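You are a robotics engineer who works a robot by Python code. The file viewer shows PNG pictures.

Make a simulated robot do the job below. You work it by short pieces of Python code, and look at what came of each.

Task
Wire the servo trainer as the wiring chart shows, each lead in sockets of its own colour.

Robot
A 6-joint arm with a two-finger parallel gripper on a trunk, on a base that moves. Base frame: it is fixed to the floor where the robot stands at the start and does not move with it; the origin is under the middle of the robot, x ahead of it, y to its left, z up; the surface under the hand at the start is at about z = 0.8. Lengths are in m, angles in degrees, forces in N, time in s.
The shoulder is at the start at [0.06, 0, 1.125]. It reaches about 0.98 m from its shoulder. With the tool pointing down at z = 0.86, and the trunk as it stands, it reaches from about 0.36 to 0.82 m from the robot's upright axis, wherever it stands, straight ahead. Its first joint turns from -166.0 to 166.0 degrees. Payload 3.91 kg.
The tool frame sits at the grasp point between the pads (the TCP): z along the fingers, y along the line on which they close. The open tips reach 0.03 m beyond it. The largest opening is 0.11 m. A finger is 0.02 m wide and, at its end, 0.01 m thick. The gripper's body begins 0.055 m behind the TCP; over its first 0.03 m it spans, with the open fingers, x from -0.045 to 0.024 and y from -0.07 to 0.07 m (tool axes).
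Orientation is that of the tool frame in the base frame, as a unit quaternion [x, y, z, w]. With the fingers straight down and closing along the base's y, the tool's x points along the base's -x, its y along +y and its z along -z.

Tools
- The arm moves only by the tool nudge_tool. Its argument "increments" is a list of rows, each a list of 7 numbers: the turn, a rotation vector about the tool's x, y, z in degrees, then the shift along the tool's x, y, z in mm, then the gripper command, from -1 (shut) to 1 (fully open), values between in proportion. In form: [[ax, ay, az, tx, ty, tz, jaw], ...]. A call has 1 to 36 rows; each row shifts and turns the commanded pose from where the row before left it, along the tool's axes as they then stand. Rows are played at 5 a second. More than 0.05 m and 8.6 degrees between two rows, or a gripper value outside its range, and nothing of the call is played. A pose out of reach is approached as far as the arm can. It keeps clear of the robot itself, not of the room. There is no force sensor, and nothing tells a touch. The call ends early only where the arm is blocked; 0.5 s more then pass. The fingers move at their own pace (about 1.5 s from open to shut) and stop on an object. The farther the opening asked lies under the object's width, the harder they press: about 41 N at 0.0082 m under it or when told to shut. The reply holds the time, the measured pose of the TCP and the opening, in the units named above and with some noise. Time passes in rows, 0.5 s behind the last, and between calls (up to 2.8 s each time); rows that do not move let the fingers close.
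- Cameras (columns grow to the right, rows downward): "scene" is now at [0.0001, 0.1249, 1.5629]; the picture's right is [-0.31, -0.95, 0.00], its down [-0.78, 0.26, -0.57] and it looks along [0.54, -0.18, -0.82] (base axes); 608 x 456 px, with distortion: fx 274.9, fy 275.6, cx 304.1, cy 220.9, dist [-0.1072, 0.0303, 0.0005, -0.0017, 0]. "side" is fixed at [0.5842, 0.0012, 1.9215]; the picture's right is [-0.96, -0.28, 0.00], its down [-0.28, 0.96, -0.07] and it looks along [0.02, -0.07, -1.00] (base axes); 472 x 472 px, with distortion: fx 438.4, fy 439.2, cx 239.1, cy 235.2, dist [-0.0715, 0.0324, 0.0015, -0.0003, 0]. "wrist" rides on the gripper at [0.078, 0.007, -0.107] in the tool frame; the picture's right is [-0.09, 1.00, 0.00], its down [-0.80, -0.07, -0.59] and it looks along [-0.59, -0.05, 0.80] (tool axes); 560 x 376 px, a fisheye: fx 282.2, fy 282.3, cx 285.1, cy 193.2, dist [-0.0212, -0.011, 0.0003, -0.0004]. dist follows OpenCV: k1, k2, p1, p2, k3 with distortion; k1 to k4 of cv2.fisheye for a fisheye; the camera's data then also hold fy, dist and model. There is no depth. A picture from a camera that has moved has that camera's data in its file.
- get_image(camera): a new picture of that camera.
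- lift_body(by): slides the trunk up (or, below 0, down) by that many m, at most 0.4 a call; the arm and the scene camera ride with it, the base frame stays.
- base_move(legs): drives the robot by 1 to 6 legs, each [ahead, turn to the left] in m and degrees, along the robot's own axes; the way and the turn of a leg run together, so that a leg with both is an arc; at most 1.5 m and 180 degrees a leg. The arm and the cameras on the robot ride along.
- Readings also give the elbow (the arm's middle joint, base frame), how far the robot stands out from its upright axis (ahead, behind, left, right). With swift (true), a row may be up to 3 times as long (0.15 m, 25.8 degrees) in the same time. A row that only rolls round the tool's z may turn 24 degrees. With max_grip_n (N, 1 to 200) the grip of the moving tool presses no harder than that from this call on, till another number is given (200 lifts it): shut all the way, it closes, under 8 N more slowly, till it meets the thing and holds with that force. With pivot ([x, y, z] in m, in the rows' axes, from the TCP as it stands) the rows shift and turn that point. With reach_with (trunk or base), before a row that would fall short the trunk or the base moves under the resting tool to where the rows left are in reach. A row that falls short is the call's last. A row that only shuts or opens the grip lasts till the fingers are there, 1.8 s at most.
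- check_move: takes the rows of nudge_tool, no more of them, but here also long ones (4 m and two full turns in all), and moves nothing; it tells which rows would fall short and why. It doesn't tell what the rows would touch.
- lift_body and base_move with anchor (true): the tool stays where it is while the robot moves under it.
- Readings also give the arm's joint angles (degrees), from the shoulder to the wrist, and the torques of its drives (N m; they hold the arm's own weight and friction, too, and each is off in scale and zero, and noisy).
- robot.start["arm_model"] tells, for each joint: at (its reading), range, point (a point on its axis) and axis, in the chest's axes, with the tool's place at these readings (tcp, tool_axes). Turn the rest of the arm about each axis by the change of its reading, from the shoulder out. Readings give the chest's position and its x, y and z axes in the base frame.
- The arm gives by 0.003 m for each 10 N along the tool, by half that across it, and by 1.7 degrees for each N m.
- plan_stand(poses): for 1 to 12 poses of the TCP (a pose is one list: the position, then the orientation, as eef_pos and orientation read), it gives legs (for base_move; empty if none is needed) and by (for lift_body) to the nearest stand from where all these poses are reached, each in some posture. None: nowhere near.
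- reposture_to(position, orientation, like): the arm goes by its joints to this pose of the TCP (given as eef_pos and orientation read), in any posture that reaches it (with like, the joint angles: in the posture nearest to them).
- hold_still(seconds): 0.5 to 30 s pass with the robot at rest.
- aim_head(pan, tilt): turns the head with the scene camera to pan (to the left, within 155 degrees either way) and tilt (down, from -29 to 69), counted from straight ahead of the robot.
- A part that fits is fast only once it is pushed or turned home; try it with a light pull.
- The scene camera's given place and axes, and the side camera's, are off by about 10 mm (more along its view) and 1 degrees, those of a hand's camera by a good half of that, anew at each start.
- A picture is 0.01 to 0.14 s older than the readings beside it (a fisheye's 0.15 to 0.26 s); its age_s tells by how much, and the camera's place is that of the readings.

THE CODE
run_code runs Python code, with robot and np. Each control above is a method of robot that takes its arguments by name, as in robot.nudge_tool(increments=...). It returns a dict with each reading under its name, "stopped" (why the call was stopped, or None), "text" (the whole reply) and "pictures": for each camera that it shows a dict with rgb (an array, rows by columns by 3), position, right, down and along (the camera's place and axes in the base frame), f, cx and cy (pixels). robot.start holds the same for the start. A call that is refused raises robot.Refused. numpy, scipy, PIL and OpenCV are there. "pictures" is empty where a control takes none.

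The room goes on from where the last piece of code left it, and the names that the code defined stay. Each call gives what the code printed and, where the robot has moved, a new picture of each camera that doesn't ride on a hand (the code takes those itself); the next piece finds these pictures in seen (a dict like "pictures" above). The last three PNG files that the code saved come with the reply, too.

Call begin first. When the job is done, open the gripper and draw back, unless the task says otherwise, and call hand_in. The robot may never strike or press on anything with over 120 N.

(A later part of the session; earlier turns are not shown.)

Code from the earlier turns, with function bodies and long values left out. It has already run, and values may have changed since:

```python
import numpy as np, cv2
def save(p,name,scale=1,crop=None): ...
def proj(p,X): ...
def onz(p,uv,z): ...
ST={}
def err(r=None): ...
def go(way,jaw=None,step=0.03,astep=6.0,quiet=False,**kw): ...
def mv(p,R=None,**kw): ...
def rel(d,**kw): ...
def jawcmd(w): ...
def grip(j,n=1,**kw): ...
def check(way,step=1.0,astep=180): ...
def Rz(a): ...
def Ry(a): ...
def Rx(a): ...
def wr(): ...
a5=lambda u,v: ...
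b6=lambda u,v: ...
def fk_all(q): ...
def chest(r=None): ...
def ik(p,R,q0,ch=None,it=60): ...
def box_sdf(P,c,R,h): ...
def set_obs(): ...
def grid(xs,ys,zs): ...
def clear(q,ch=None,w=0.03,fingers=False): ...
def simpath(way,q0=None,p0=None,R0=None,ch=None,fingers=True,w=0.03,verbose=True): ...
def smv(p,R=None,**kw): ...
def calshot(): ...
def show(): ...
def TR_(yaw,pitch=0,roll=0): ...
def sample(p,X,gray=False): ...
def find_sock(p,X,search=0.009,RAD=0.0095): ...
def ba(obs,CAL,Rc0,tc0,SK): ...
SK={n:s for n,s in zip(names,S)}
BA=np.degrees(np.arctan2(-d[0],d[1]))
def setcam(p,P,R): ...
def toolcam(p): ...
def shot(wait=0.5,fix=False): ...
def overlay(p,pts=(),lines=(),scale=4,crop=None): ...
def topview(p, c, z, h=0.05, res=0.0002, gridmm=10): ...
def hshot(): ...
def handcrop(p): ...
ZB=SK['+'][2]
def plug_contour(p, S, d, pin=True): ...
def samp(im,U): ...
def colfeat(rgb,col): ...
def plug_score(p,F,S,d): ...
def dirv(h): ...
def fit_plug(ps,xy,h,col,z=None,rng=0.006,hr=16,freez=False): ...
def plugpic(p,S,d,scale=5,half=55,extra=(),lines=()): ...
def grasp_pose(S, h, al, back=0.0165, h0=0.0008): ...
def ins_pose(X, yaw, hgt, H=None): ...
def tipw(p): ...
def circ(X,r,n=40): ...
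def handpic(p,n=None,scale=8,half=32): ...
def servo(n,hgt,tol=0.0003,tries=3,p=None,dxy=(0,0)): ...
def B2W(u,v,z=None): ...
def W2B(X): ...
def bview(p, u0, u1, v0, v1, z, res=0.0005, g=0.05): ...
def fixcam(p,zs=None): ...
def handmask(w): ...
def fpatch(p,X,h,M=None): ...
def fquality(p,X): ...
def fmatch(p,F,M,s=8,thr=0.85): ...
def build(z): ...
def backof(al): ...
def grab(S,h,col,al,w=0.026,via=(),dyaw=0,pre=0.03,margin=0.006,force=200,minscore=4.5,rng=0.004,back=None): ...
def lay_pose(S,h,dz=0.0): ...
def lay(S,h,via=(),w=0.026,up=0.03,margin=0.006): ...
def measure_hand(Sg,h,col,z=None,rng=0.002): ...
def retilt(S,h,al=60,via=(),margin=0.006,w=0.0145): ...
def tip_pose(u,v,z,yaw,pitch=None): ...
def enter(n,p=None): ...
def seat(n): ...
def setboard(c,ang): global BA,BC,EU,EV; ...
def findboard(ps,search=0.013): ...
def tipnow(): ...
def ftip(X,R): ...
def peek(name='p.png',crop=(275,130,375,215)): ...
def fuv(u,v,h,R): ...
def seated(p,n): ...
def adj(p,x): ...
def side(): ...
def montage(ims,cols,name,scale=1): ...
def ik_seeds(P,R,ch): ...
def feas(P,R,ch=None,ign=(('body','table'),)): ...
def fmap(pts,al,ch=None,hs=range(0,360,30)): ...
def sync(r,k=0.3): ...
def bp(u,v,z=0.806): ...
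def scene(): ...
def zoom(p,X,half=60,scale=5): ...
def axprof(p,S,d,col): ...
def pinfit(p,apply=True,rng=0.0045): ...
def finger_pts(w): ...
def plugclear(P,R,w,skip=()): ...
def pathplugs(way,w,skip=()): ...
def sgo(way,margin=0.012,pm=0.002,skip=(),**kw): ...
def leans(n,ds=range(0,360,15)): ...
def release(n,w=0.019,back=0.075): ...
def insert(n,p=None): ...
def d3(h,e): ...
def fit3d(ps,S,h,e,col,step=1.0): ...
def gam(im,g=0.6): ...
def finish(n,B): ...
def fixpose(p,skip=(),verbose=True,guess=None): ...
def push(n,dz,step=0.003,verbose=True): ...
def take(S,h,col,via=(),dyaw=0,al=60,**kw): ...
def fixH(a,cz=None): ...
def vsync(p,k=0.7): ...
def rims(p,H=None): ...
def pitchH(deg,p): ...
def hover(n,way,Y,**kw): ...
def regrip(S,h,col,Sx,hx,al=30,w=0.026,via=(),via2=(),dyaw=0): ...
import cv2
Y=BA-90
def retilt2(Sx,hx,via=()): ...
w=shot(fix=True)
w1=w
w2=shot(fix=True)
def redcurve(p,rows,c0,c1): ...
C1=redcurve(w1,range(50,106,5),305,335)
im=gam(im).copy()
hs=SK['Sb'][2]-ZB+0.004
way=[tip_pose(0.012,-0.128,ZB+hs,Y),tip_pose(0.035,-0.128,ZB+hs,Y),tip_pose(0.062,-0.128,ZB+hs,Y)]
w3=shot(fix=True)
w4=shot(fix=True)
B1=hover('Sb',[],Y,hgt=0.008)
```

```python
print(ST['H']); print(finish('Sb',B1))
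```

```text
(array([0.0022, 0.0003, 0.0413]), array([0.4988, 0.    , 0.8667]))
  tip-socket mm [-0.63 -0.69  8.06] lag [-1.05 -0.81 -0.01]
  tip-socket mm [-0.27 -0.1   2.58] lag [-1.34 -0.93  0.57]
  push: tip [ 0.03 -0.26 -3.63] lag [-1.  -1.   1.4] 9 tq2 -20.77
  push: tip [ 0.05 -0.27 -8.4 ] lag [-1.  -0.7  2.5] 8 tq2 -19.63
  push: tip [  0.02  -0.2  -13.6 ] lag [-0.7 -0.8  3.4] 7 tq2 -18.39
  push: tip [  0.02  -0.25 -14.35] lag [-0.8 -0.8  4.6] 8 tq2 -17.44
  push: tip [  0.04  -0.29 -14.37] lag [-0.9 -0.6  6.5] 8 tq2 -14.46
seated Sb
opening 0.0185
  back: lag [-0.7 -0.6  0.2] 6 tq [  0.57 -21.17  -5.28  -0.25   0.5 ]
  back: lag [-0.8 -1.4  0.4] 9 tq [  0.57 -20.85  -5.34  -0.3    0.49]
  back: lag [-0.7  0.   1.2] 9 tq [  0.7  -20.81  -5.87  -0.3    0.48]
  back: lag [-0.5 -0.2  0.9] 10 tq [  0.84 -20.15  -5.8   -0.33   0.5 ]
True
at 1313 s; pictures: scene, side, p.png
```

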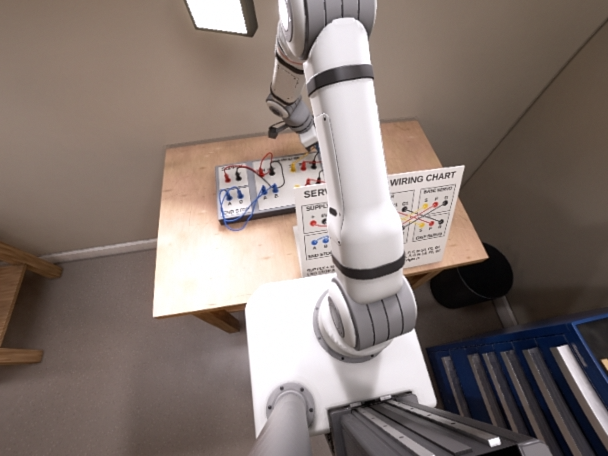

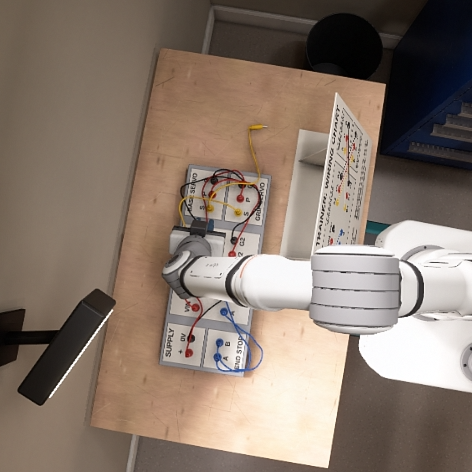

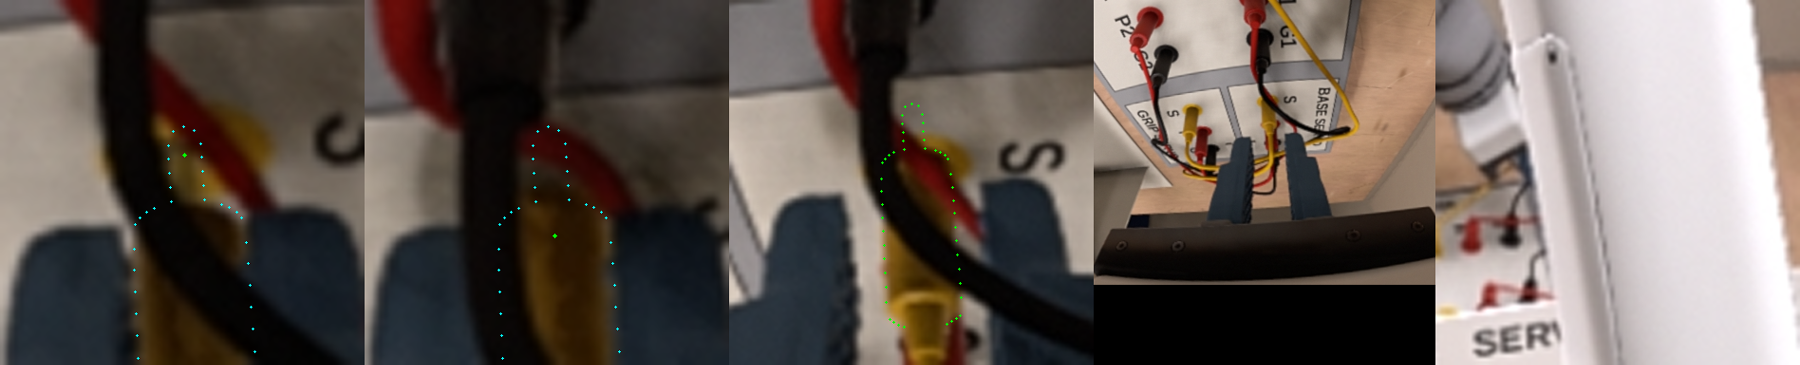

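```python
sgo([(ST['p']-ST['R'][:,2]*0.04,ST['R'])],step=0.008,margin=0.008)
w=shot(fix=True); b=side()
S,h=fit_plug(b,bp(-0.06,-0.365)[:2],BA+165,'y',z=0.806,rng=0.015,hr=25); print(W2B(S),h-BA)
for al in (60,45,30):
    r=feas(*grasp_pose(S,h,al)); print(al,None if r is None else (r[0],np.round(r[1])))
montage([gam(cv2.resize(w['rgb'][:260,130:430],None,fx=2.2,fy=2.2,interpolation=cv2.INTER_CUBIC)),bview(b,-0.17,0.17,-0.45,-0.05,0.806,res=0.0006),plugpic(b,S,dirv(h),8,25)],3,'p.png')
```

```text
at [ 0.6898 -0.0328  0.9751] err mm [-0.2 -0.4  0.8] deg [ 0.1  -0.03 -0.28] open 0.0185 q [-10.0, 35.5, 0.0, 108.1, -40.9, 48.8, 128.7]
  fix 0 sockets 10 labels; dP [-1.14 -0.46  0.59] dR [ 0.06 -0.2   0.11] rms 0.05
  plug shoulder [ 0.6416 -0.3519  0.806 ] heading 201.5 score 10.2
[-0.0602 -0.366 ] 192.8607159941554
60 ((0.008, 'upper', 'chart'), array([ 23.,  79.,   0.,  56., -33.,  97., -26.]))
45 ((0.04, 'upper', 'plat'), array([ 25.,  69.,   0.,  70., -28.,  79., -25.]))
30 ((0.04, 'upper', 'plat'), array([ 28.,  61.,   0.,  82., -23.,  62., -28.]))
at 1314 s; pictures: scene, side, p.png
```

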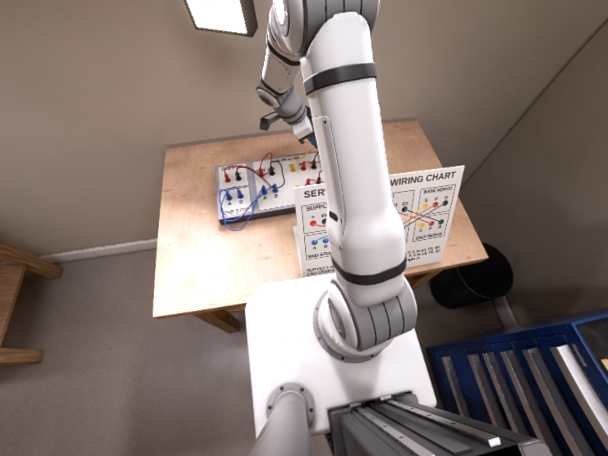

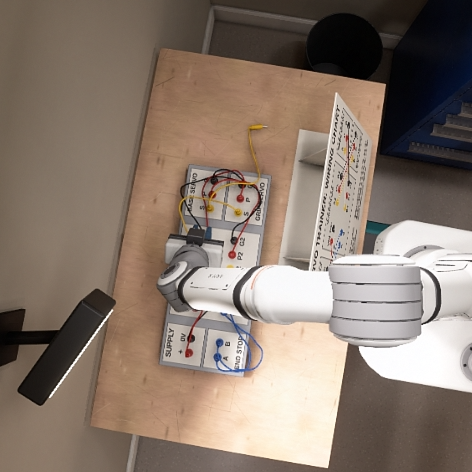

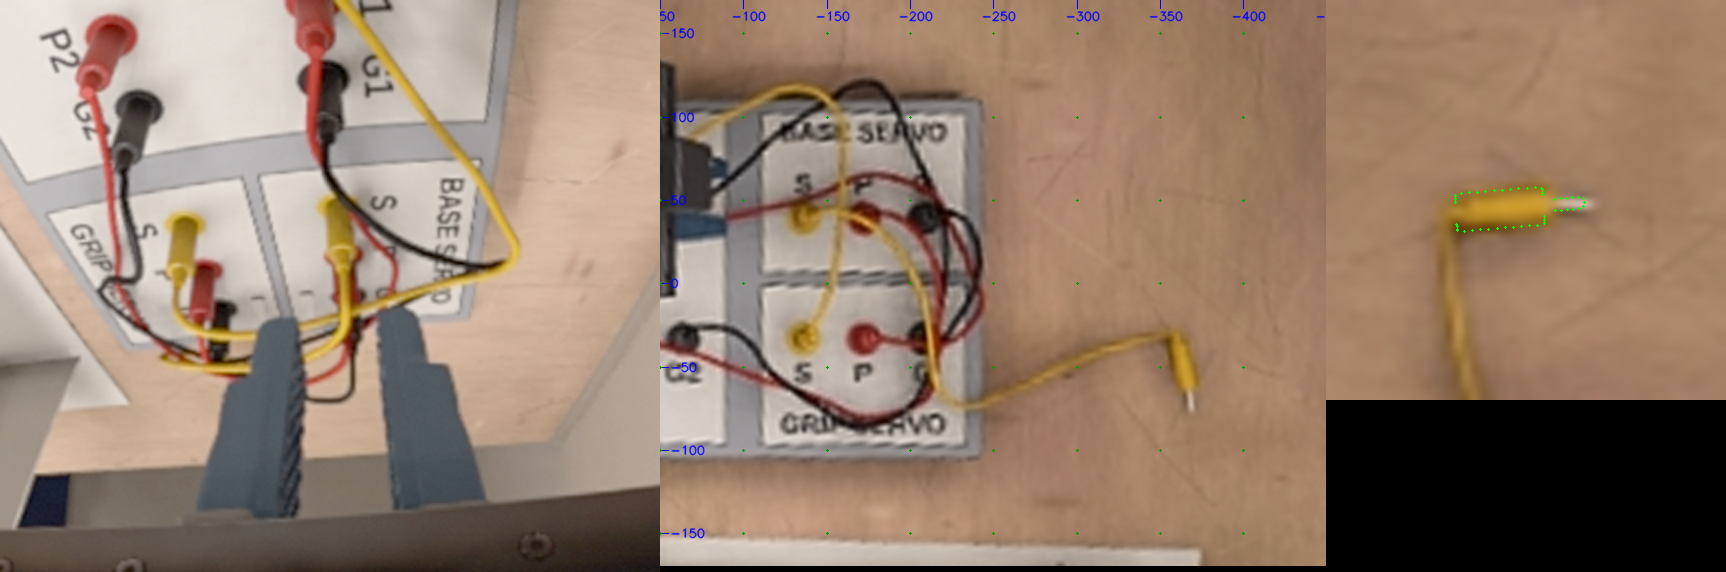

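```python
for uv in [(-0.10,-0.315),(-0.10,-0.33),(-0.105,-0.34),(-0.115,-0.33)]:
  for hh in (168,178,188):
    r=feas(*grasp_pose(bp(*uv),BA+hh,60)); r2=feas(*grasp_pose(bp(*uv),BA+hh,20)); print(uv,hh,None if r is None else r[0],r2[0])
via=[fuv(0.02,-0.10,0.16,TR_(Y,-10)),fuv(0.0,-0.27,0.17,TR_(BA-40,0)),fuv(-0.035,-0.36,0.08,TR_(h-180,15))]
a=take(S,h,'y',al=20,via=via,w=0.023)
print(ST['H'])
```

```text
(-0.1, -0.315) 168 (0.022, 'upper', 'chart') (0.04, 'upper', 'plat')
(-0.1, -0.315) 178 (0.022, 'body', 'board') (0.04, 'upper', 'plat')
(-0.1, -0.315) 188 (0.004, 'body', 'board') (0.038, 'body', 'board')
(-0.1, -0.33) 168 (0.017, 'upper', 'chart') (0.04, 'upper', 'plat')
(-0.1, -0.33) 178 (0.025, 'upper', 'chart') (0.04, 'upper', 'plat')
(-0.1, -0.33) 188 (0.018, 'body', 'board') (0.04, 'upper', 'plat')
(-0.105, -0.34) 168 (0.017, 'upper', 'chart') (0.04, 'upper', 'plat')
(-0.105, -0.34) 178 (0.025, 'upper', 'chart') (0.04, 'upper', 'plat')
(-0.105, -0.34) 188 (0.028, 'body', 'board') (0.04, 'upper', 'plat')
(-0.115, -0.33) 168 (0.026, 'upper', 'chart') (0.04, 'cam', 'gusset')
(-0.115, -0.33) 178 (0.034, 'upper', 'chart') (0.034, 'cam', 'gusset')
(-0.115, -0.33) 188 (0.018, 'body', 'board') (0.031, 'cam', 'gusset')
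  fix 0 sockets 6 labels; dP [ 0.47  0.14 -0.56] dR [ 0.09  0.07 -0.05] rms 0.04
  plug shoulder [ 0.6384 -0.3551  0.806 ] heading 202.4 score 11.7
  plug shoulder [ 0.6388 -0.3549  0.806 ] heading 203.0 score 11.1
opening 0.0105
  fix 0 sockets 4 labels; dP [0.66 0.21 0.25] dR [ 0.03  0.13 -0.14] rms 0.03
  plug shoulder [ 0.6391 -0.3542  0.806 ] heading 202.3 score 11.7
  in tool [0.0111 0.0002 0.0328] [0.9391 0.0007 0.3437] corner z 0.8014 moved mm [0.2 0.7 0. ]
(array([0.0114, 0.0003, 0.0329]), array([0.9391, 0.    , 0.3437]))
at 1324 s; pictures: scene, side, g.png
```

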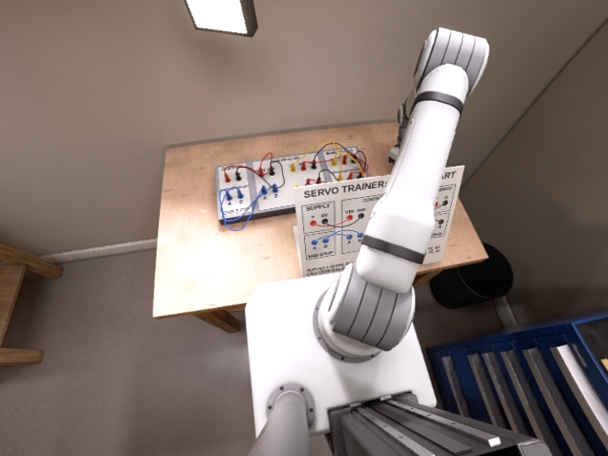

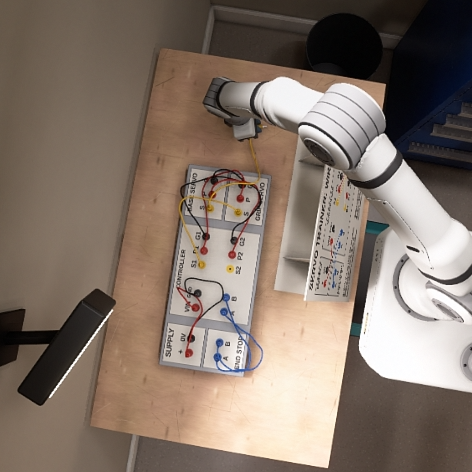

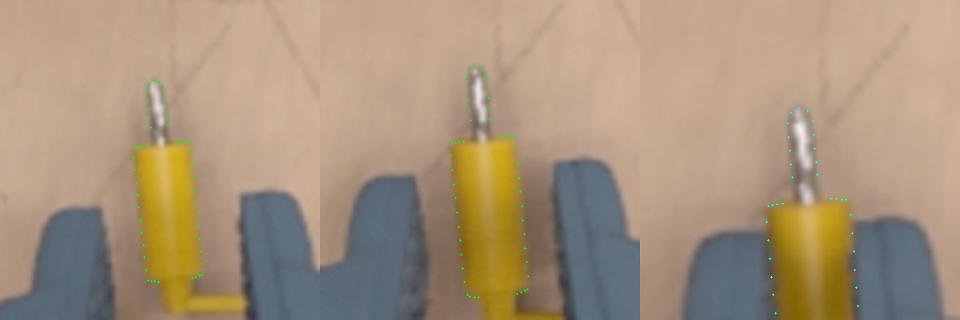

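```python
Sx=bp(-0.11,-0.335); hx=BA+181
a=retilt(Sx,hx,via=[(ST['p']+[0,0,0.008],ST['R'])],margin=0.004)
print(a.get('nob'),ST['H'],a['r']['opening'])
s_,y_,c_=pinfit(a); print(ST['H'])
montage([gam(a['rgb']),gam(handpic(a,scale=5,half=40)),rims(a)[:800:2,::2]],3,'g.png')
```

```text
opening 0.0145
  plug shoulder [ 0.5883 -0.3237  0.806 ] heading 175.7 score 8.4
opening 0.0105
  fix 0 sockets 1 labels; dP [-0.3  -0.19 -0.81] dR [-0.03  0.   -0.02] rms 0.0
  plug shoulder [ 0.5908 -0.3282  0.806 ] heading 189.4 score 10.0
  in tool [0.0019 0.0001 0.0402] [0.4999 0.0001 0.8661] corner z 0.8007 back 0.0148 moved mm [1.7 0.3 0. ]
1 (array([0.002 , 0.0003, 0.0404]), array([0.4999, 0.    , 0.8661])) 0.0105
  pin: along 0.8 mm (contrast 30), across -0.05 (27)
(array([0.0024, 0.0003, 0.041 ]), array([0.4999, 0.    , 0.8661]))
at 1331 s; pictures: scene, side, g.png
```

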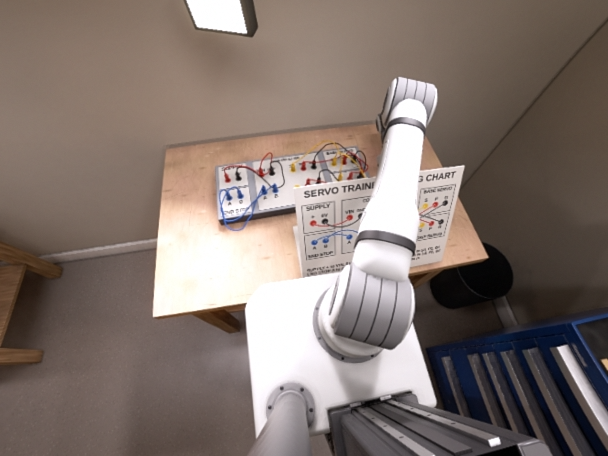

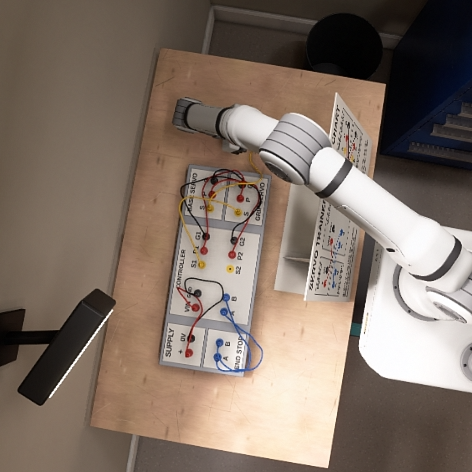

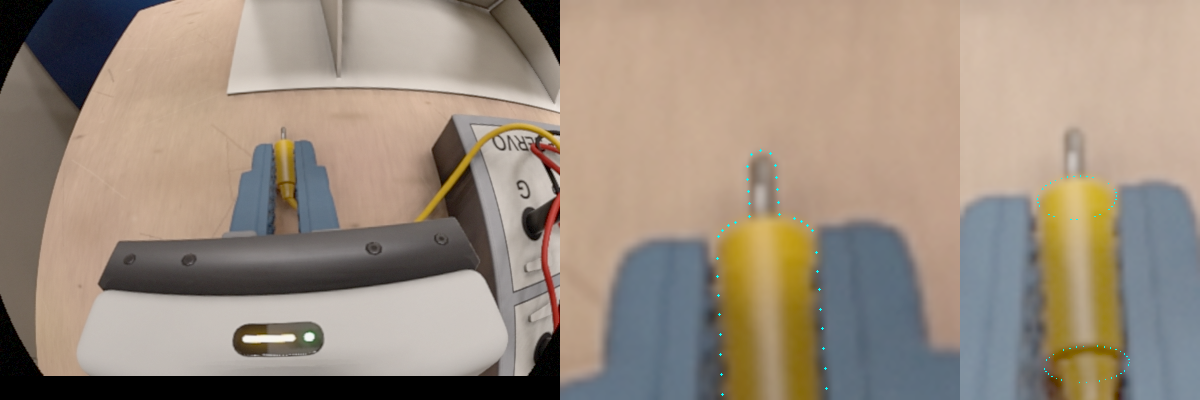

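```python
y0=hx-180
way=[(ST['p']+[0,0,0.02],ST['R']),tip_pose(-0.10,-0.325,ZB+0.04,y0-3,45),tip_pose(-0.075,-0.29,ZB+0.12,y0-15,25),tip_pose(-0.05,-0.23,ZB+0.18,y0-40,5)]
sgo(way,step=0.010,astep=4,margin=0.004)
w=shot(); b=side(); a=scene()
montage([bview(b,-0.15,0.2,-0.45,-0.05,0.806,res=0.0007),gam(zoom(a,bp(0.0,-0.2,0.93),60,4.2)),gam(w['rgb'])],3,'p.png')
```

```text
at [ 0.6425 -0.2235  1.0736] err mm [-0.7 -0.3  1.9] deg [ 0.11  0.2  -0.13] open 0.0105 q [24.5, 22.7, 0.0, 106.0, 1.3, 56.3, 11.5]
at 1338 s; pictures: scene, side, p.png
```

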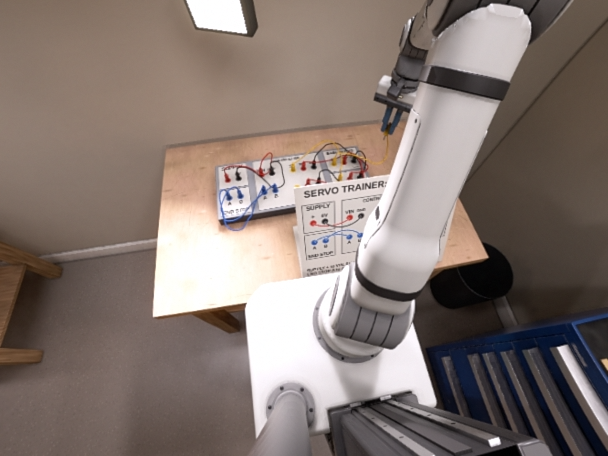

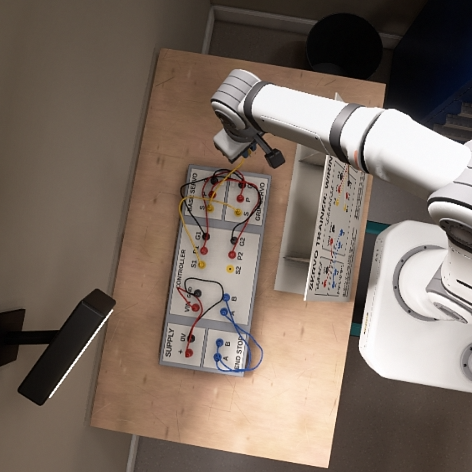

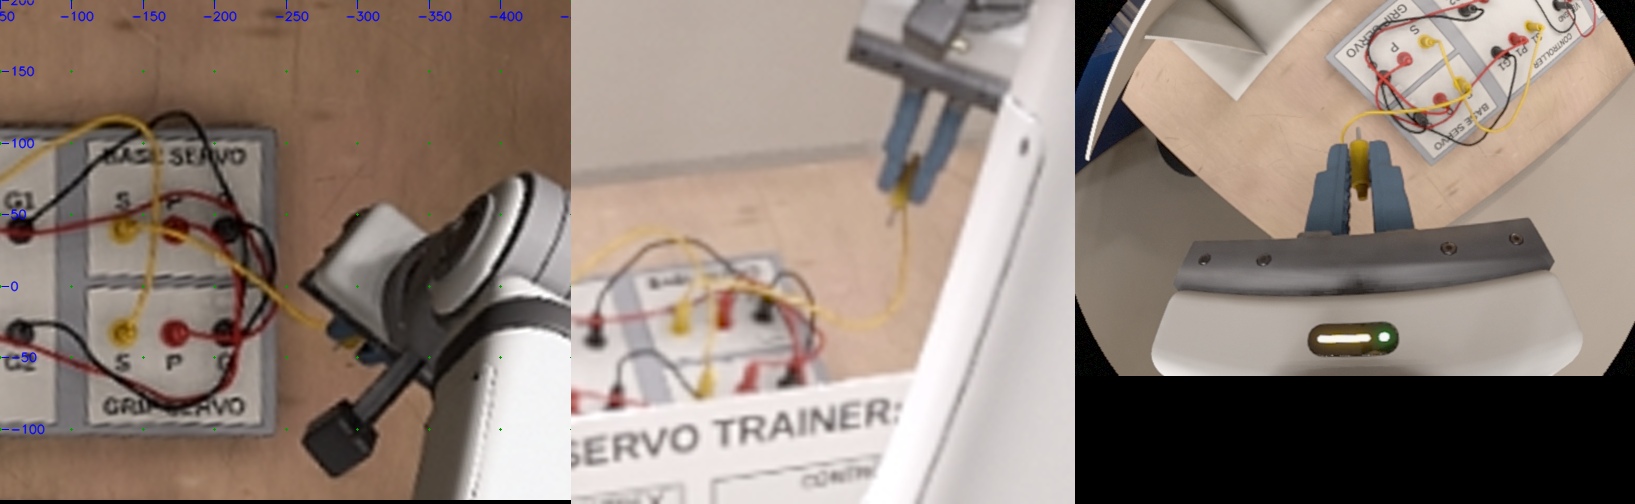

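```python
leans('S2',range(60,121,15))
way=[tip_pose(-0.04,-0.15,ZB+0.20,Y+20,0),tip_pose(-0.04,-0.08,ZB+0.17,Y,-15),tip_pose(-0.04,-0.03,ZB+0.12,Y),tip_pose(-0.036,0.003,ZB+0.075,Y)]
sgo(way,step=0.012,astep=4,margin=0.015)
w=shot(fix=True); b=side(); a=scene()
montage([bview(b,-0.15,0.2,-0.3,0.1,0.806,res=0.0007),gam(zoom(a,bp(0.0,-0.08,0.93),60,4.2)),gam(w['rgb'])],3,'p.png')
```

```text
60 yaw -111 (0.04, 'upper', 'plat') q [-27.  52. 157.] (0.0189, 'P2')
75 yaw -96 (0.04, 'upper', 'plat') q [-36.  46. 153.] (0.0223, 'P2')
90 yaw -81 (0.04, 'upper', 'plat') q [-47.  41. 151.] (0.025, 'P2')
105 yaw -66 (0.04, 'upper', 'plat') q [-61.  35. 151.] (0.0223, 'P2')
120 yaw -51 (0.031, 'wrist', 'chart') q [-79.  30. 155.] (0.0189, 'P2')
at [0.6068 0.0339 0.9655] err mm [-0.5 -0.8  0.2] deg [ 0.14  0.33 -0.22] open 0.0105 q [-20.8, 31.9, 0.0, 118.0, -39.2, 48.0, 140.0]
  fix 1 sockets 15 labels; dP [-1.1  -1.73 -0.36] dR [ 0.16  0.03 -0.05] rms 0.06
at 1345 s; pictures: scene, side, p.png
```

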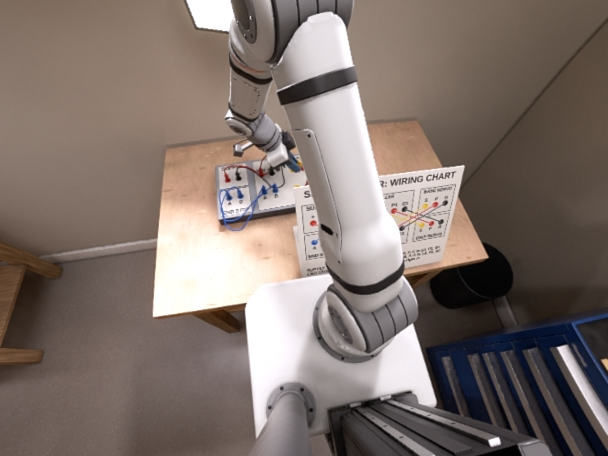

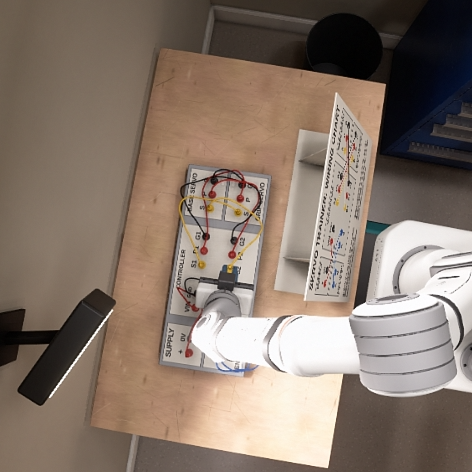

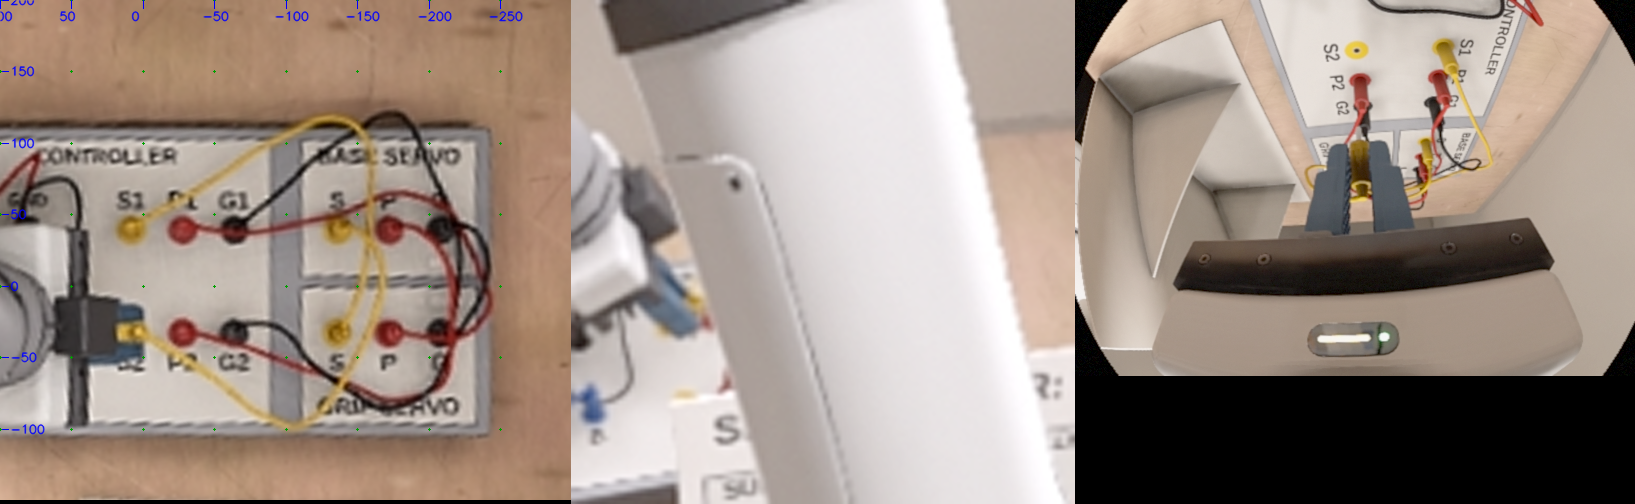

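```python
B1=hover('S2',[ins_pose(SK['S2'],Y,0.04)],Y)
```

```text
at [0.609  0.038  0.9024] err mm [1.2 0.3 0.1] deg [ 0.24  0.1  -0.15] open 0.0105 q [-21.1, 39.9, 0.0, 117.1, -43.7, 42.7, 146.8]
  fix 1 sockets 8 labels; dP [-0.07 -0.9   0.45] dR [ 0.16  0.1  -0.12] rms 0.07
  pin: along 0.0 mm (contrast 52), across 0.35 (5)
tip [-0.1 -0.7 12.4] tq [0.7, -20.05, -0.87, -4.32, -0.25, 0.62, -0.07]
at 1347 s; pictures: scene, side, p.png
```

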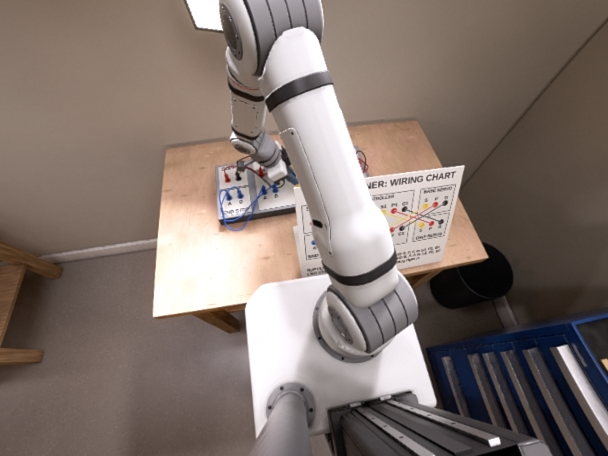

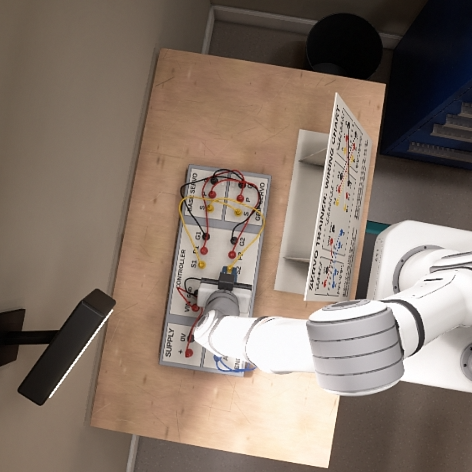

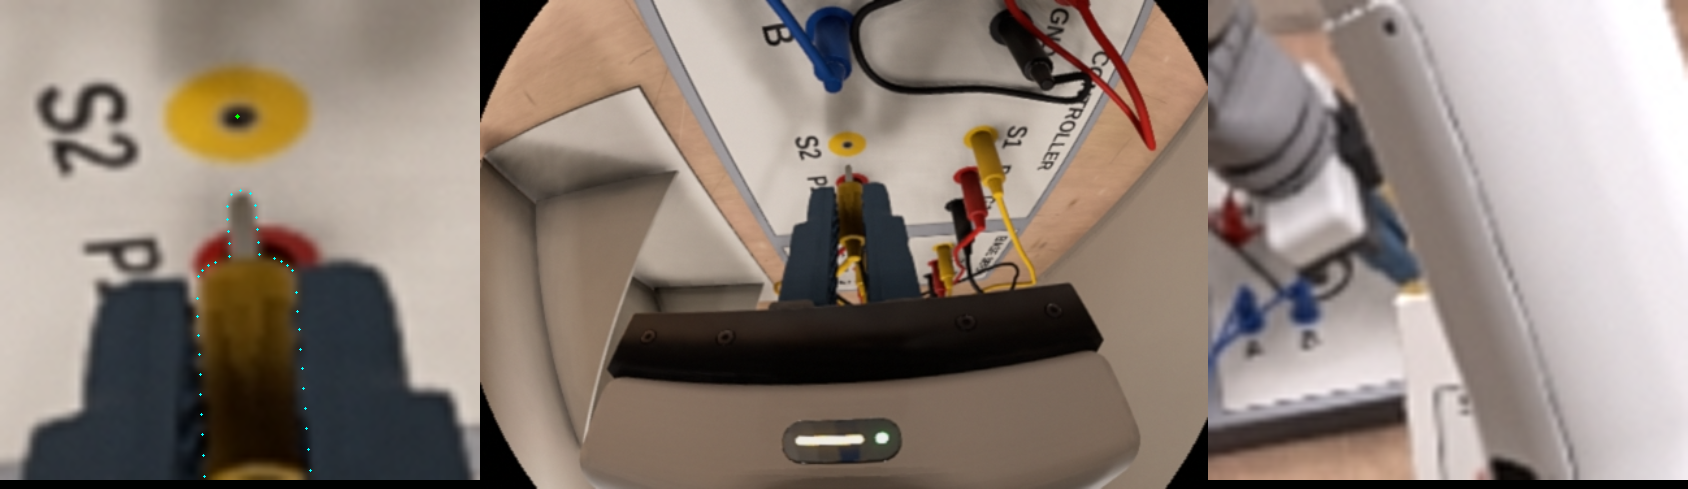

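```python
print(finish('S2',B1)); print(len(ST['full']),ST['full'])
```

```text
tip-socket mm [-0.08 -0.71 12.4 ] lag [-0.07 -0.9   0.45]
  tip-socket mm [-0.18  0.1   2.17] lag [-0.25 -0.82  0.63]
  push: tip [ 0.33  0.24 -3.97] lag [ 0.2 -0.5  1.1] 6 tq2 -18.64
  push: tip [ 0.11  0.6  -8.33] lag [-0.1  0.   2.7] 5 tq2 -17.21
  push: tip [ -0.03   0.69 -13.46] lag [-0.2  0.2  3.5] 5 tq2 -16.5
  push: tip [  0.19   0.29 -13.62] lag [-0.1 -0.1  5.3] 5 tq2 -14.3
  push: tip [ -0.06   0.67 -13.34] lag [-0.3  0.6  7.5] 4 tq2 -12.47
seated S2
opening 0.0195
  back: lag [-0.6 -1.3  0.9] 3 tq [  0.81 -19.6   -4.26  -0.25   0.57]
  back: lag [-0.7 -1.3  0.6] 6 tq [  0.44 -19.39  -4.68  -0.21   0.58]
  back: lag [-1.1 -1.3  0.7] 7 tq [  0.63 -19.12  -4.95  -0.2    0.61]
  back: lag [-1.1 -1.4  0.3] 7 tq [  0.88 -18.87  -5.29  -0.26   0.54]
True
20 ['+', 'VIN', '0V', 'GND', 'Ae', 'Ac', 'Be', 'Bc', 'Gg', 'G1', 'Gb', 'G2', 'Pg', 'P1', 'Pb', 'P2', 'Sg', 'S1', 'Sb', 'S2']
at 1360 s; pictures: scene, side, p.png
```

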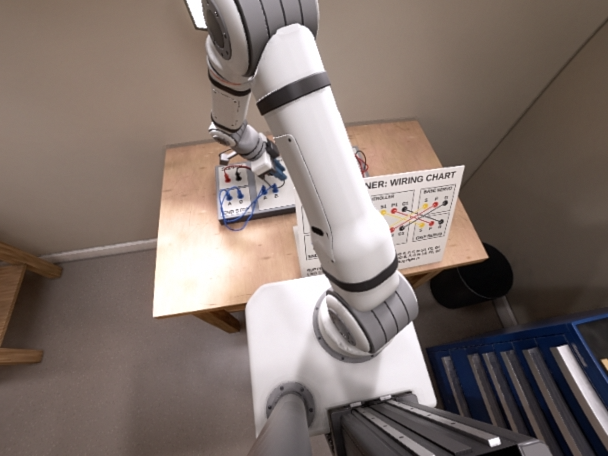

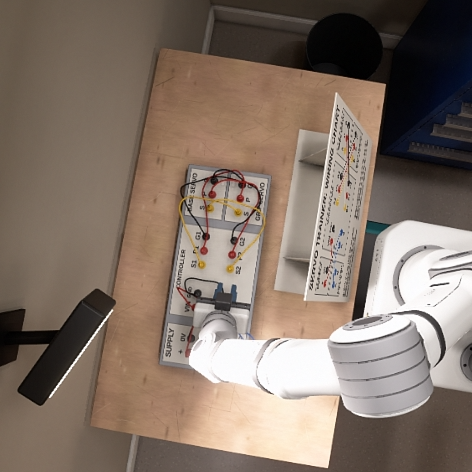

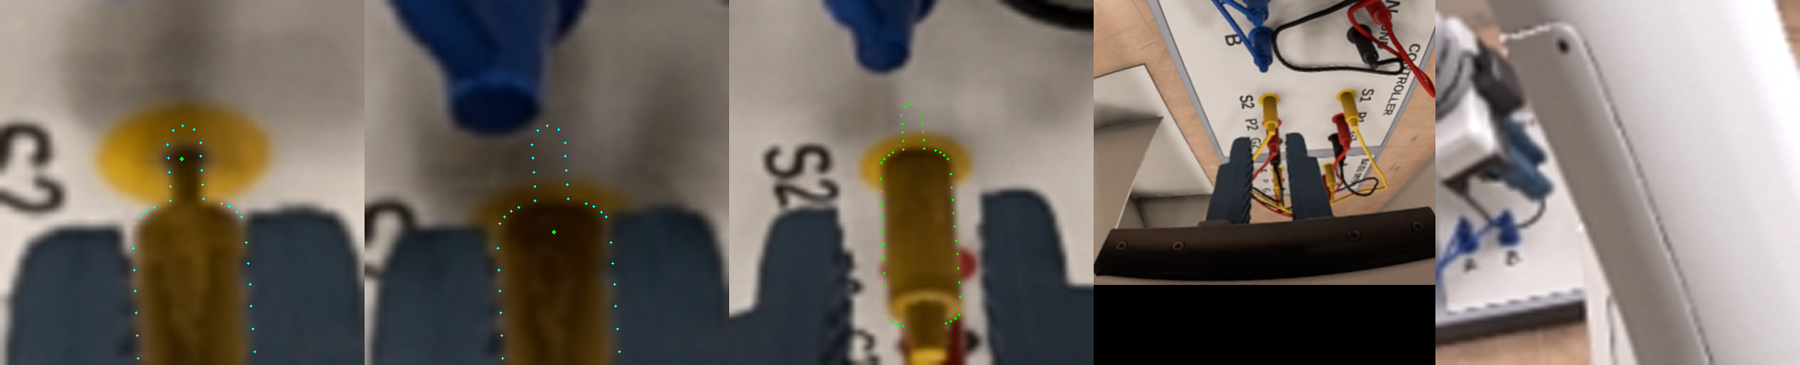

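```python
sgo([(ST['p']-ST['R'][:,2]*0.05,ST['R'])],step=0.012,margin=0.01)
VW={}
def view(name,way):
    try:
        sgo(way,step=0.025,astep=6,margin=0.02,quiet=True)
    except RuntimeError as e:
        print(name,'refused',e); return False
    VW[name]=shot(fix=True); return True
cands={'a':[fuv(-0.05,0.03,0.115,TR_(Y-30,-30))],
 'b':[fuv(-0.04,-0.04,0.115,TR_(Y-30,-30)),fuv(-0.02,-0.06,0.115,TR_(Y-55,-30))],
 'c':[fuv(-0.01,-0.14,0.12,TR_(Y-65,-30))],
 'd':[fuv(0.0,-0.15,0.13,TR_(Y,-20)),fuv(0.0,-0.15,0.12,TR_(Y+25,-25))]}
for k,wy in cands.items(): view(k,wy)
montage([gam(VW[k]['rgb'][:260,60:500]) for k in VW],2,'p.png',2)
```

```text
at [0.5983 0.0999 0.9852] err mm [-0.4 -0.3  1.6] deg [-0.2   0.   -0.04] open 0.0195 q [-28.3, 32.1, 0.0, 112.8, -33.4, 54.4, 140.5]
  fix 0 sockets 9 labels; dP [-1.03 -0.81  0.37] dR [ 0.06 -0.06  0.07] rms 0.05
  fix 0 sockets 4 labels; dP [-0.81 -1.51 -0.14] dR [0.09 0.03 0.02] rms 0.1
  fix 0 sockets 1 labels; dP [-0.3  -1.23 -0.44] dR [-0.09 -0.02  0.  ] rms 0.0
  fix 0 sockets 7 labels; dP [ 0.03 -0.61  0.05] dR [-0.17 -0.17  0.04] rms 0.04
at 1371 s; pictures: scene, side, p.png
```

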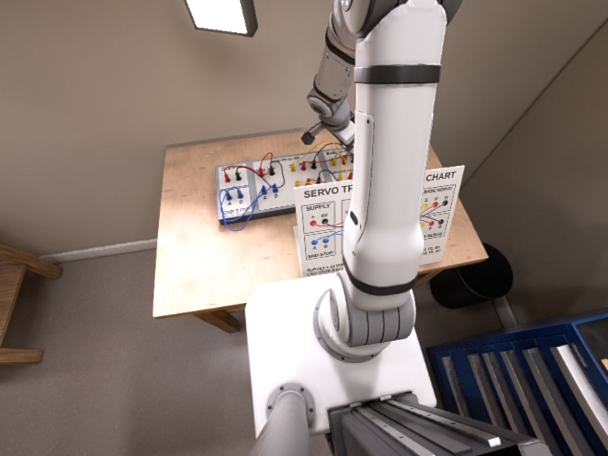

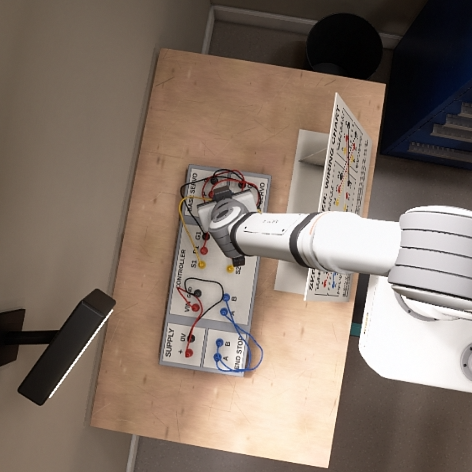

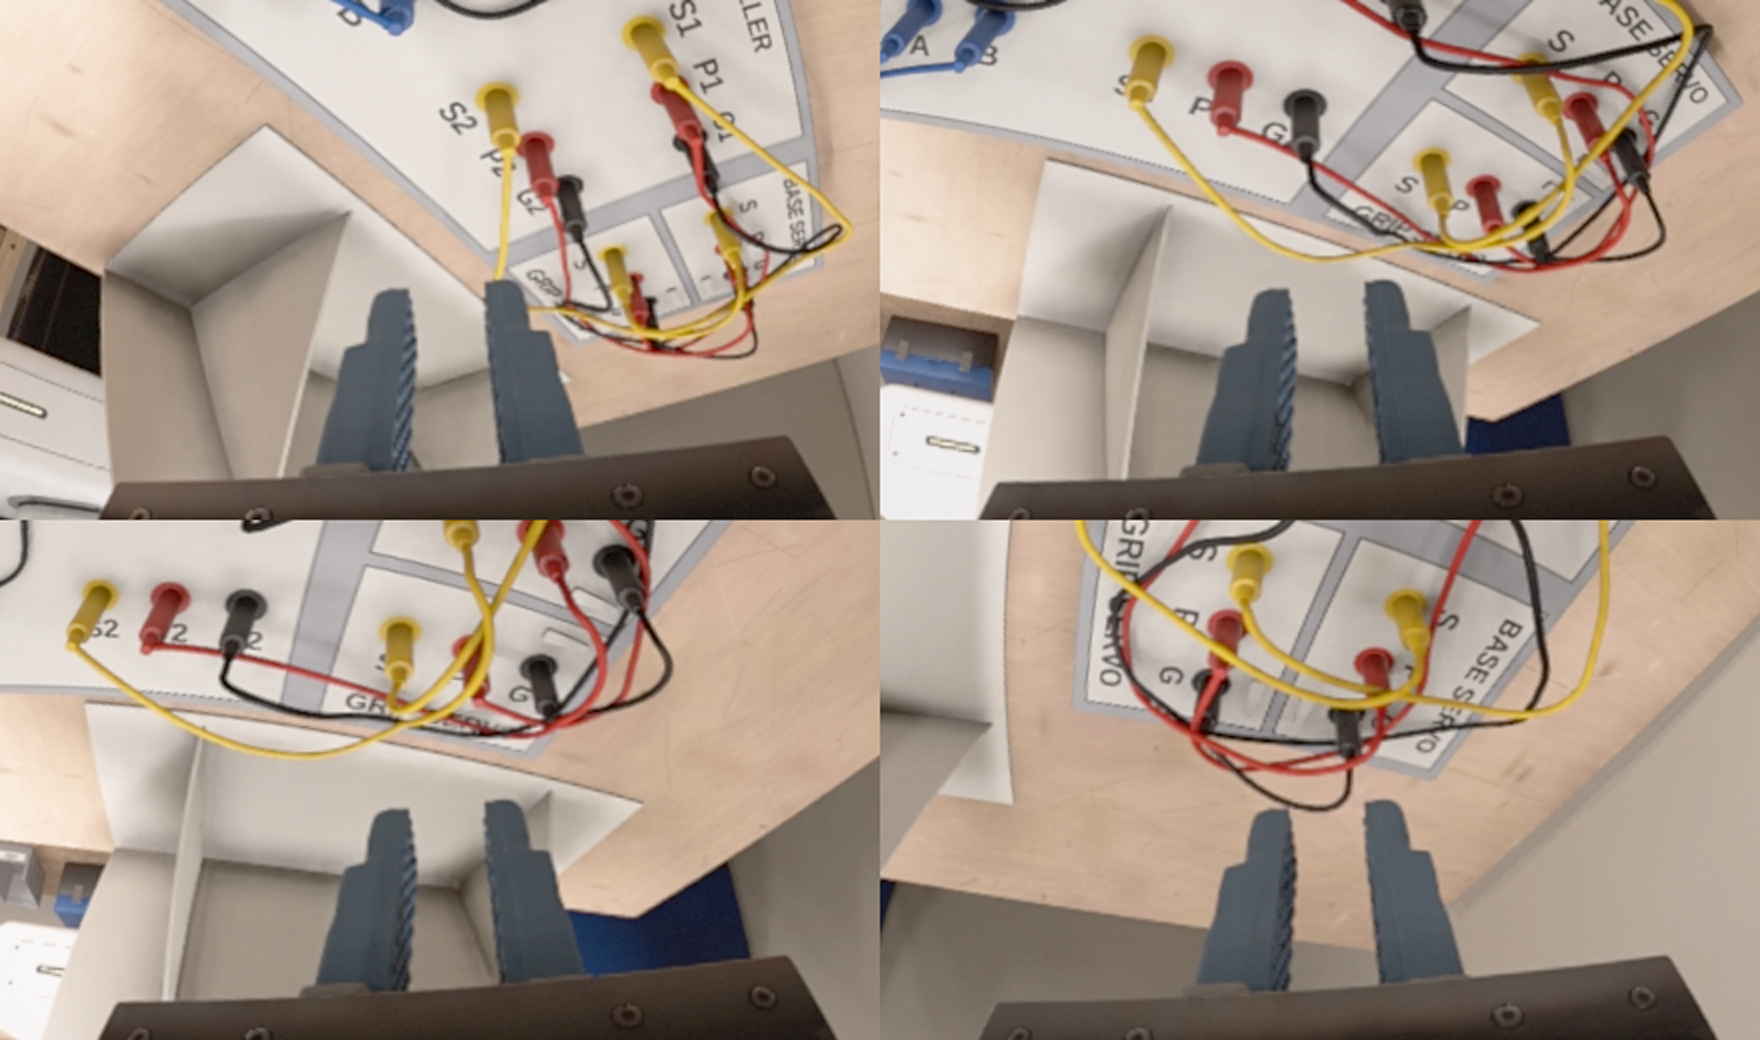

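```python
cands={'e':[fuv(0.03,-0.22,0.14,TR_(Y+20,5)),fuv(0.10,-0.29,0.10,TR_(BA+125-180,40)),fuv(0.11,-0.28,0.04,TR_(BA+130-180,55))],
 'f':[fuv(0.08,-0.31,0.08,TR_(BA+100-180,45)),fuv(-0.03,-0.31,0.07,TR_(BA+70-180,45)),fuv(-0.06,-0.29,0.04,TR_(BA+60-180,50))],
 'g':[fuv(-0.03,-0.29,0.15,TR_(Y,15)),fuv(0.0,-0.12,0.14,TR_(BA-40,0)),fuv(-0.04,-0.03,0.115,TR_(BA-10,-12))],
 'h':[fuv(-0.05,0.08,0.12,TR_(BA+20,-10)),fuv(-0.05,0.12,0.115,TR_(BA+20,-20))],
 'i':[fuv(-0.08,0.20,0.14,TR_(BA+60,5)),fuv(-0.09,0.31,0.12,TR_(BA+100,35)),fuv(-0.08,0.32,0.05,TR_(BA+110,55))],
 'j':[fuv(0.0,0.33,0.06,TR_(BA+85,55)),fuv(0.06,0.31,0.04,TR_(BA+65,55))]}
for k,wy in cands.items():
    if not view(k,wy): break
montage([gam(VW[k]['rgb'][:230,60:500]) for k in cands if k in VW],2,'p.png',2)
```

```text
IK fail at way 2 1 4 [ 28.  84.   0.  16.  19. 115.  27.]
  sim ok False maxjump 20.1 q [ 28.  87.   0.  22.  19. 109.  22.] [(-0.024, 'upper', 'chart', 2), (-0.021, 'wrist', 'wall', 2), (-0.008, 'fore', 'wall', 2), (0.002, 'flange', 'wall', 2)]
e refused path refused False [(-0.024, 'upper', 'chart', 2), (-0.021, 'wrist', 'wall', 2), (-0.008, 'fore', 'wall', 2), (0.002, 'flange', 'wall', 2)] 20.100518556235244
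Traceback (most recent call last):
  File "code172", line 9, in <module>
    montage([gam(VW[k]['rgb'][:230,60:500]) for k in cands if k in VW],2,'p.png',2)
    ~~~~~~~^^^^^^^^^^^^^^^^^^^^^^^^^^^^^^^^^^^^^^^^^^^^^^^^^^^^^^^^^^^^^^^^^^^^^^^^
  File "code35", line 10, in montage
    w=max(r.shape[1] for r in rows)
ValueError: max() iterable argument is empty
at 1371 s; pictures: none, as the robot has not moved
```

```python
cands['e']=[fuv(0.03,-0.22,0.14,TR_(Y+10,5)),fuv(0.07,-0.30,0.10,TR_(BA+100-180,35)),fuv(0.09,-0.29,0.04,TR_(BA+100-180,48))]
cands['f']=[fuv(0.06,-0.31,0.07,TR_(BA+85-180,45)),fuv(-0.02,-0.31,0.07,TR_(BA+65-180,42)),fuv(-0.05,-0.295,0.04,TR_(BA+60-180,45))]
for k,wy in cands.items():
    if not view(k,wy): break
ks=[k for k in cands if k in VW]
if ks: montage([gam(VW[k]['rgb'][:230,60:500]) for k in ks],2,'p.png',2)
```

```text
fix 0 sockets 8 labels; dP [ 0.11 -0.17 -0.18] dR [ 0.01  0.26 -0.01] rms 0.06
  sim ok True maxjump 7.9 q [ 48.  50.   0. 102.  50.  60.  31.] [(0.013, 'fore', 'chart', 2), (0.013, 'wrist', 'chart', 2), (0.039, 'flange', 'chart', 2), (0.041, 'upper', 'plat', 0)]
f refused path refused True [(0.013, 'fore', 'chart', 2), (0.013, 'wrist', 'chart', 2)] 7.870006917017562
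at 1375 s; pictures: scene, side, p.png
```

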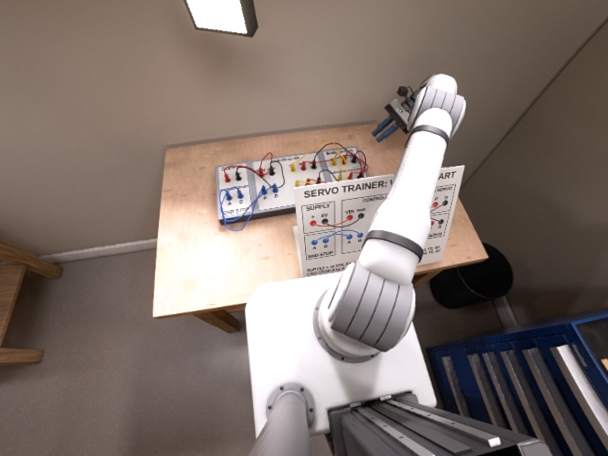

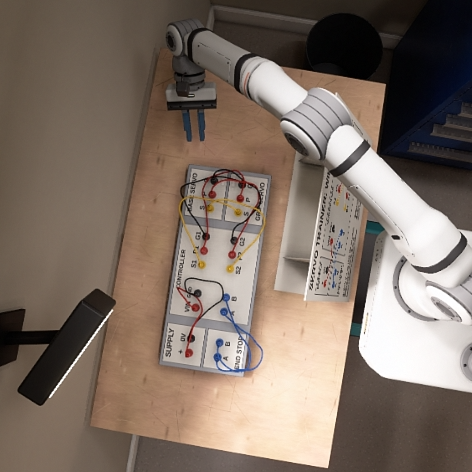

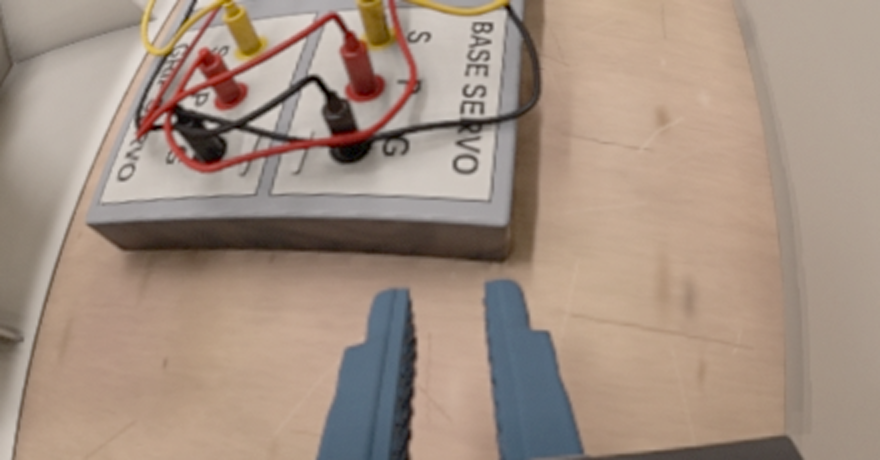

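```python
cands['f']=[fuv(0.09,-0.31,0.02,TR_(BA+85-180,62))]
cands['g']=[fuv(0.07,-0.31,0.10,TR_(Y,35)),fuv(0.02,-0.27,0.16,TR_(Y,10)),fuv(0.0,-0.12,0.14,TR_(BA-40,0)),fuv(-0.04,-0.03,0.115,TR_(BA-10,-8))]
cands['h']=[fuv(-0.05,0.08,0.12,TR_(BA+20,-5)),fuv(-0.05,0.12,0.115,TR_(BA+30,-12))]
for k in 'fghij':
    if not view(k,cands[k]): break
ks=[k for k in 'fghij' if k in VW]
if ks: montage([gam(VW[k]['rgb'][:230,60:500]) for k in ks],2,'p.png',2)
```

```text
sim ok True maxjump 3.8 q [ 40.  83.   0.  39.  46. 102.  44.] [(-0.008, 'upper', 'chart', 0), (0.019, 'fore', 'chart', 0), (0.041, 'upper', 'plat', 0), (0.054, 'fing', 'table', 0)]
f refused path refused True [(-0.008, 'upper', 'chart', 0), (0.019, 'fore', 'chart', 0)] 3.7927281912020447
at 1375 s; pictures: none, as the robot has not moved
```

```python
for k in 'ghij':
    if not view(k,cands[k]): break
ks=[k for k in 'ghij' if k in VW]
if ks: montage([gam(VW[k]['rgb'][:230,60:500]) for k in ks],2,'p.png',2)
```

```text
fix 0 sockets 16 labels; dP [-0.01 -1.49  0.85] dR [-0.12  0.1  -0.01] rms 0.08
  fix 0 sockets 21 labels; dP [-0.18 -0.84  0.48] dR [-0.05  0.2  -0.14] rms 0.07
  fix 0 sockets 10 labels; dP [-1.71 -0.44  1.1 ] dR [-0.2  -0.14  0.26] rms 0.06
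  IK fail at way 1 2 4 [-46.  89.   0.  18. -30. 115. -35.]
  sim ok False maxjump 18.6 q [-42.  87.   0.  22. -24. 110. -28.] [(0.023, 'upper', 'plat', 1), (0.044, 'fing', 'board', 1), (0.051, 'upper', 'chart', 1), (0.053, 'fing', 'table', 1)]
j refused path refused False [] 18.63381003000957
at 1388 s; pictures: scene, side, p.png
```

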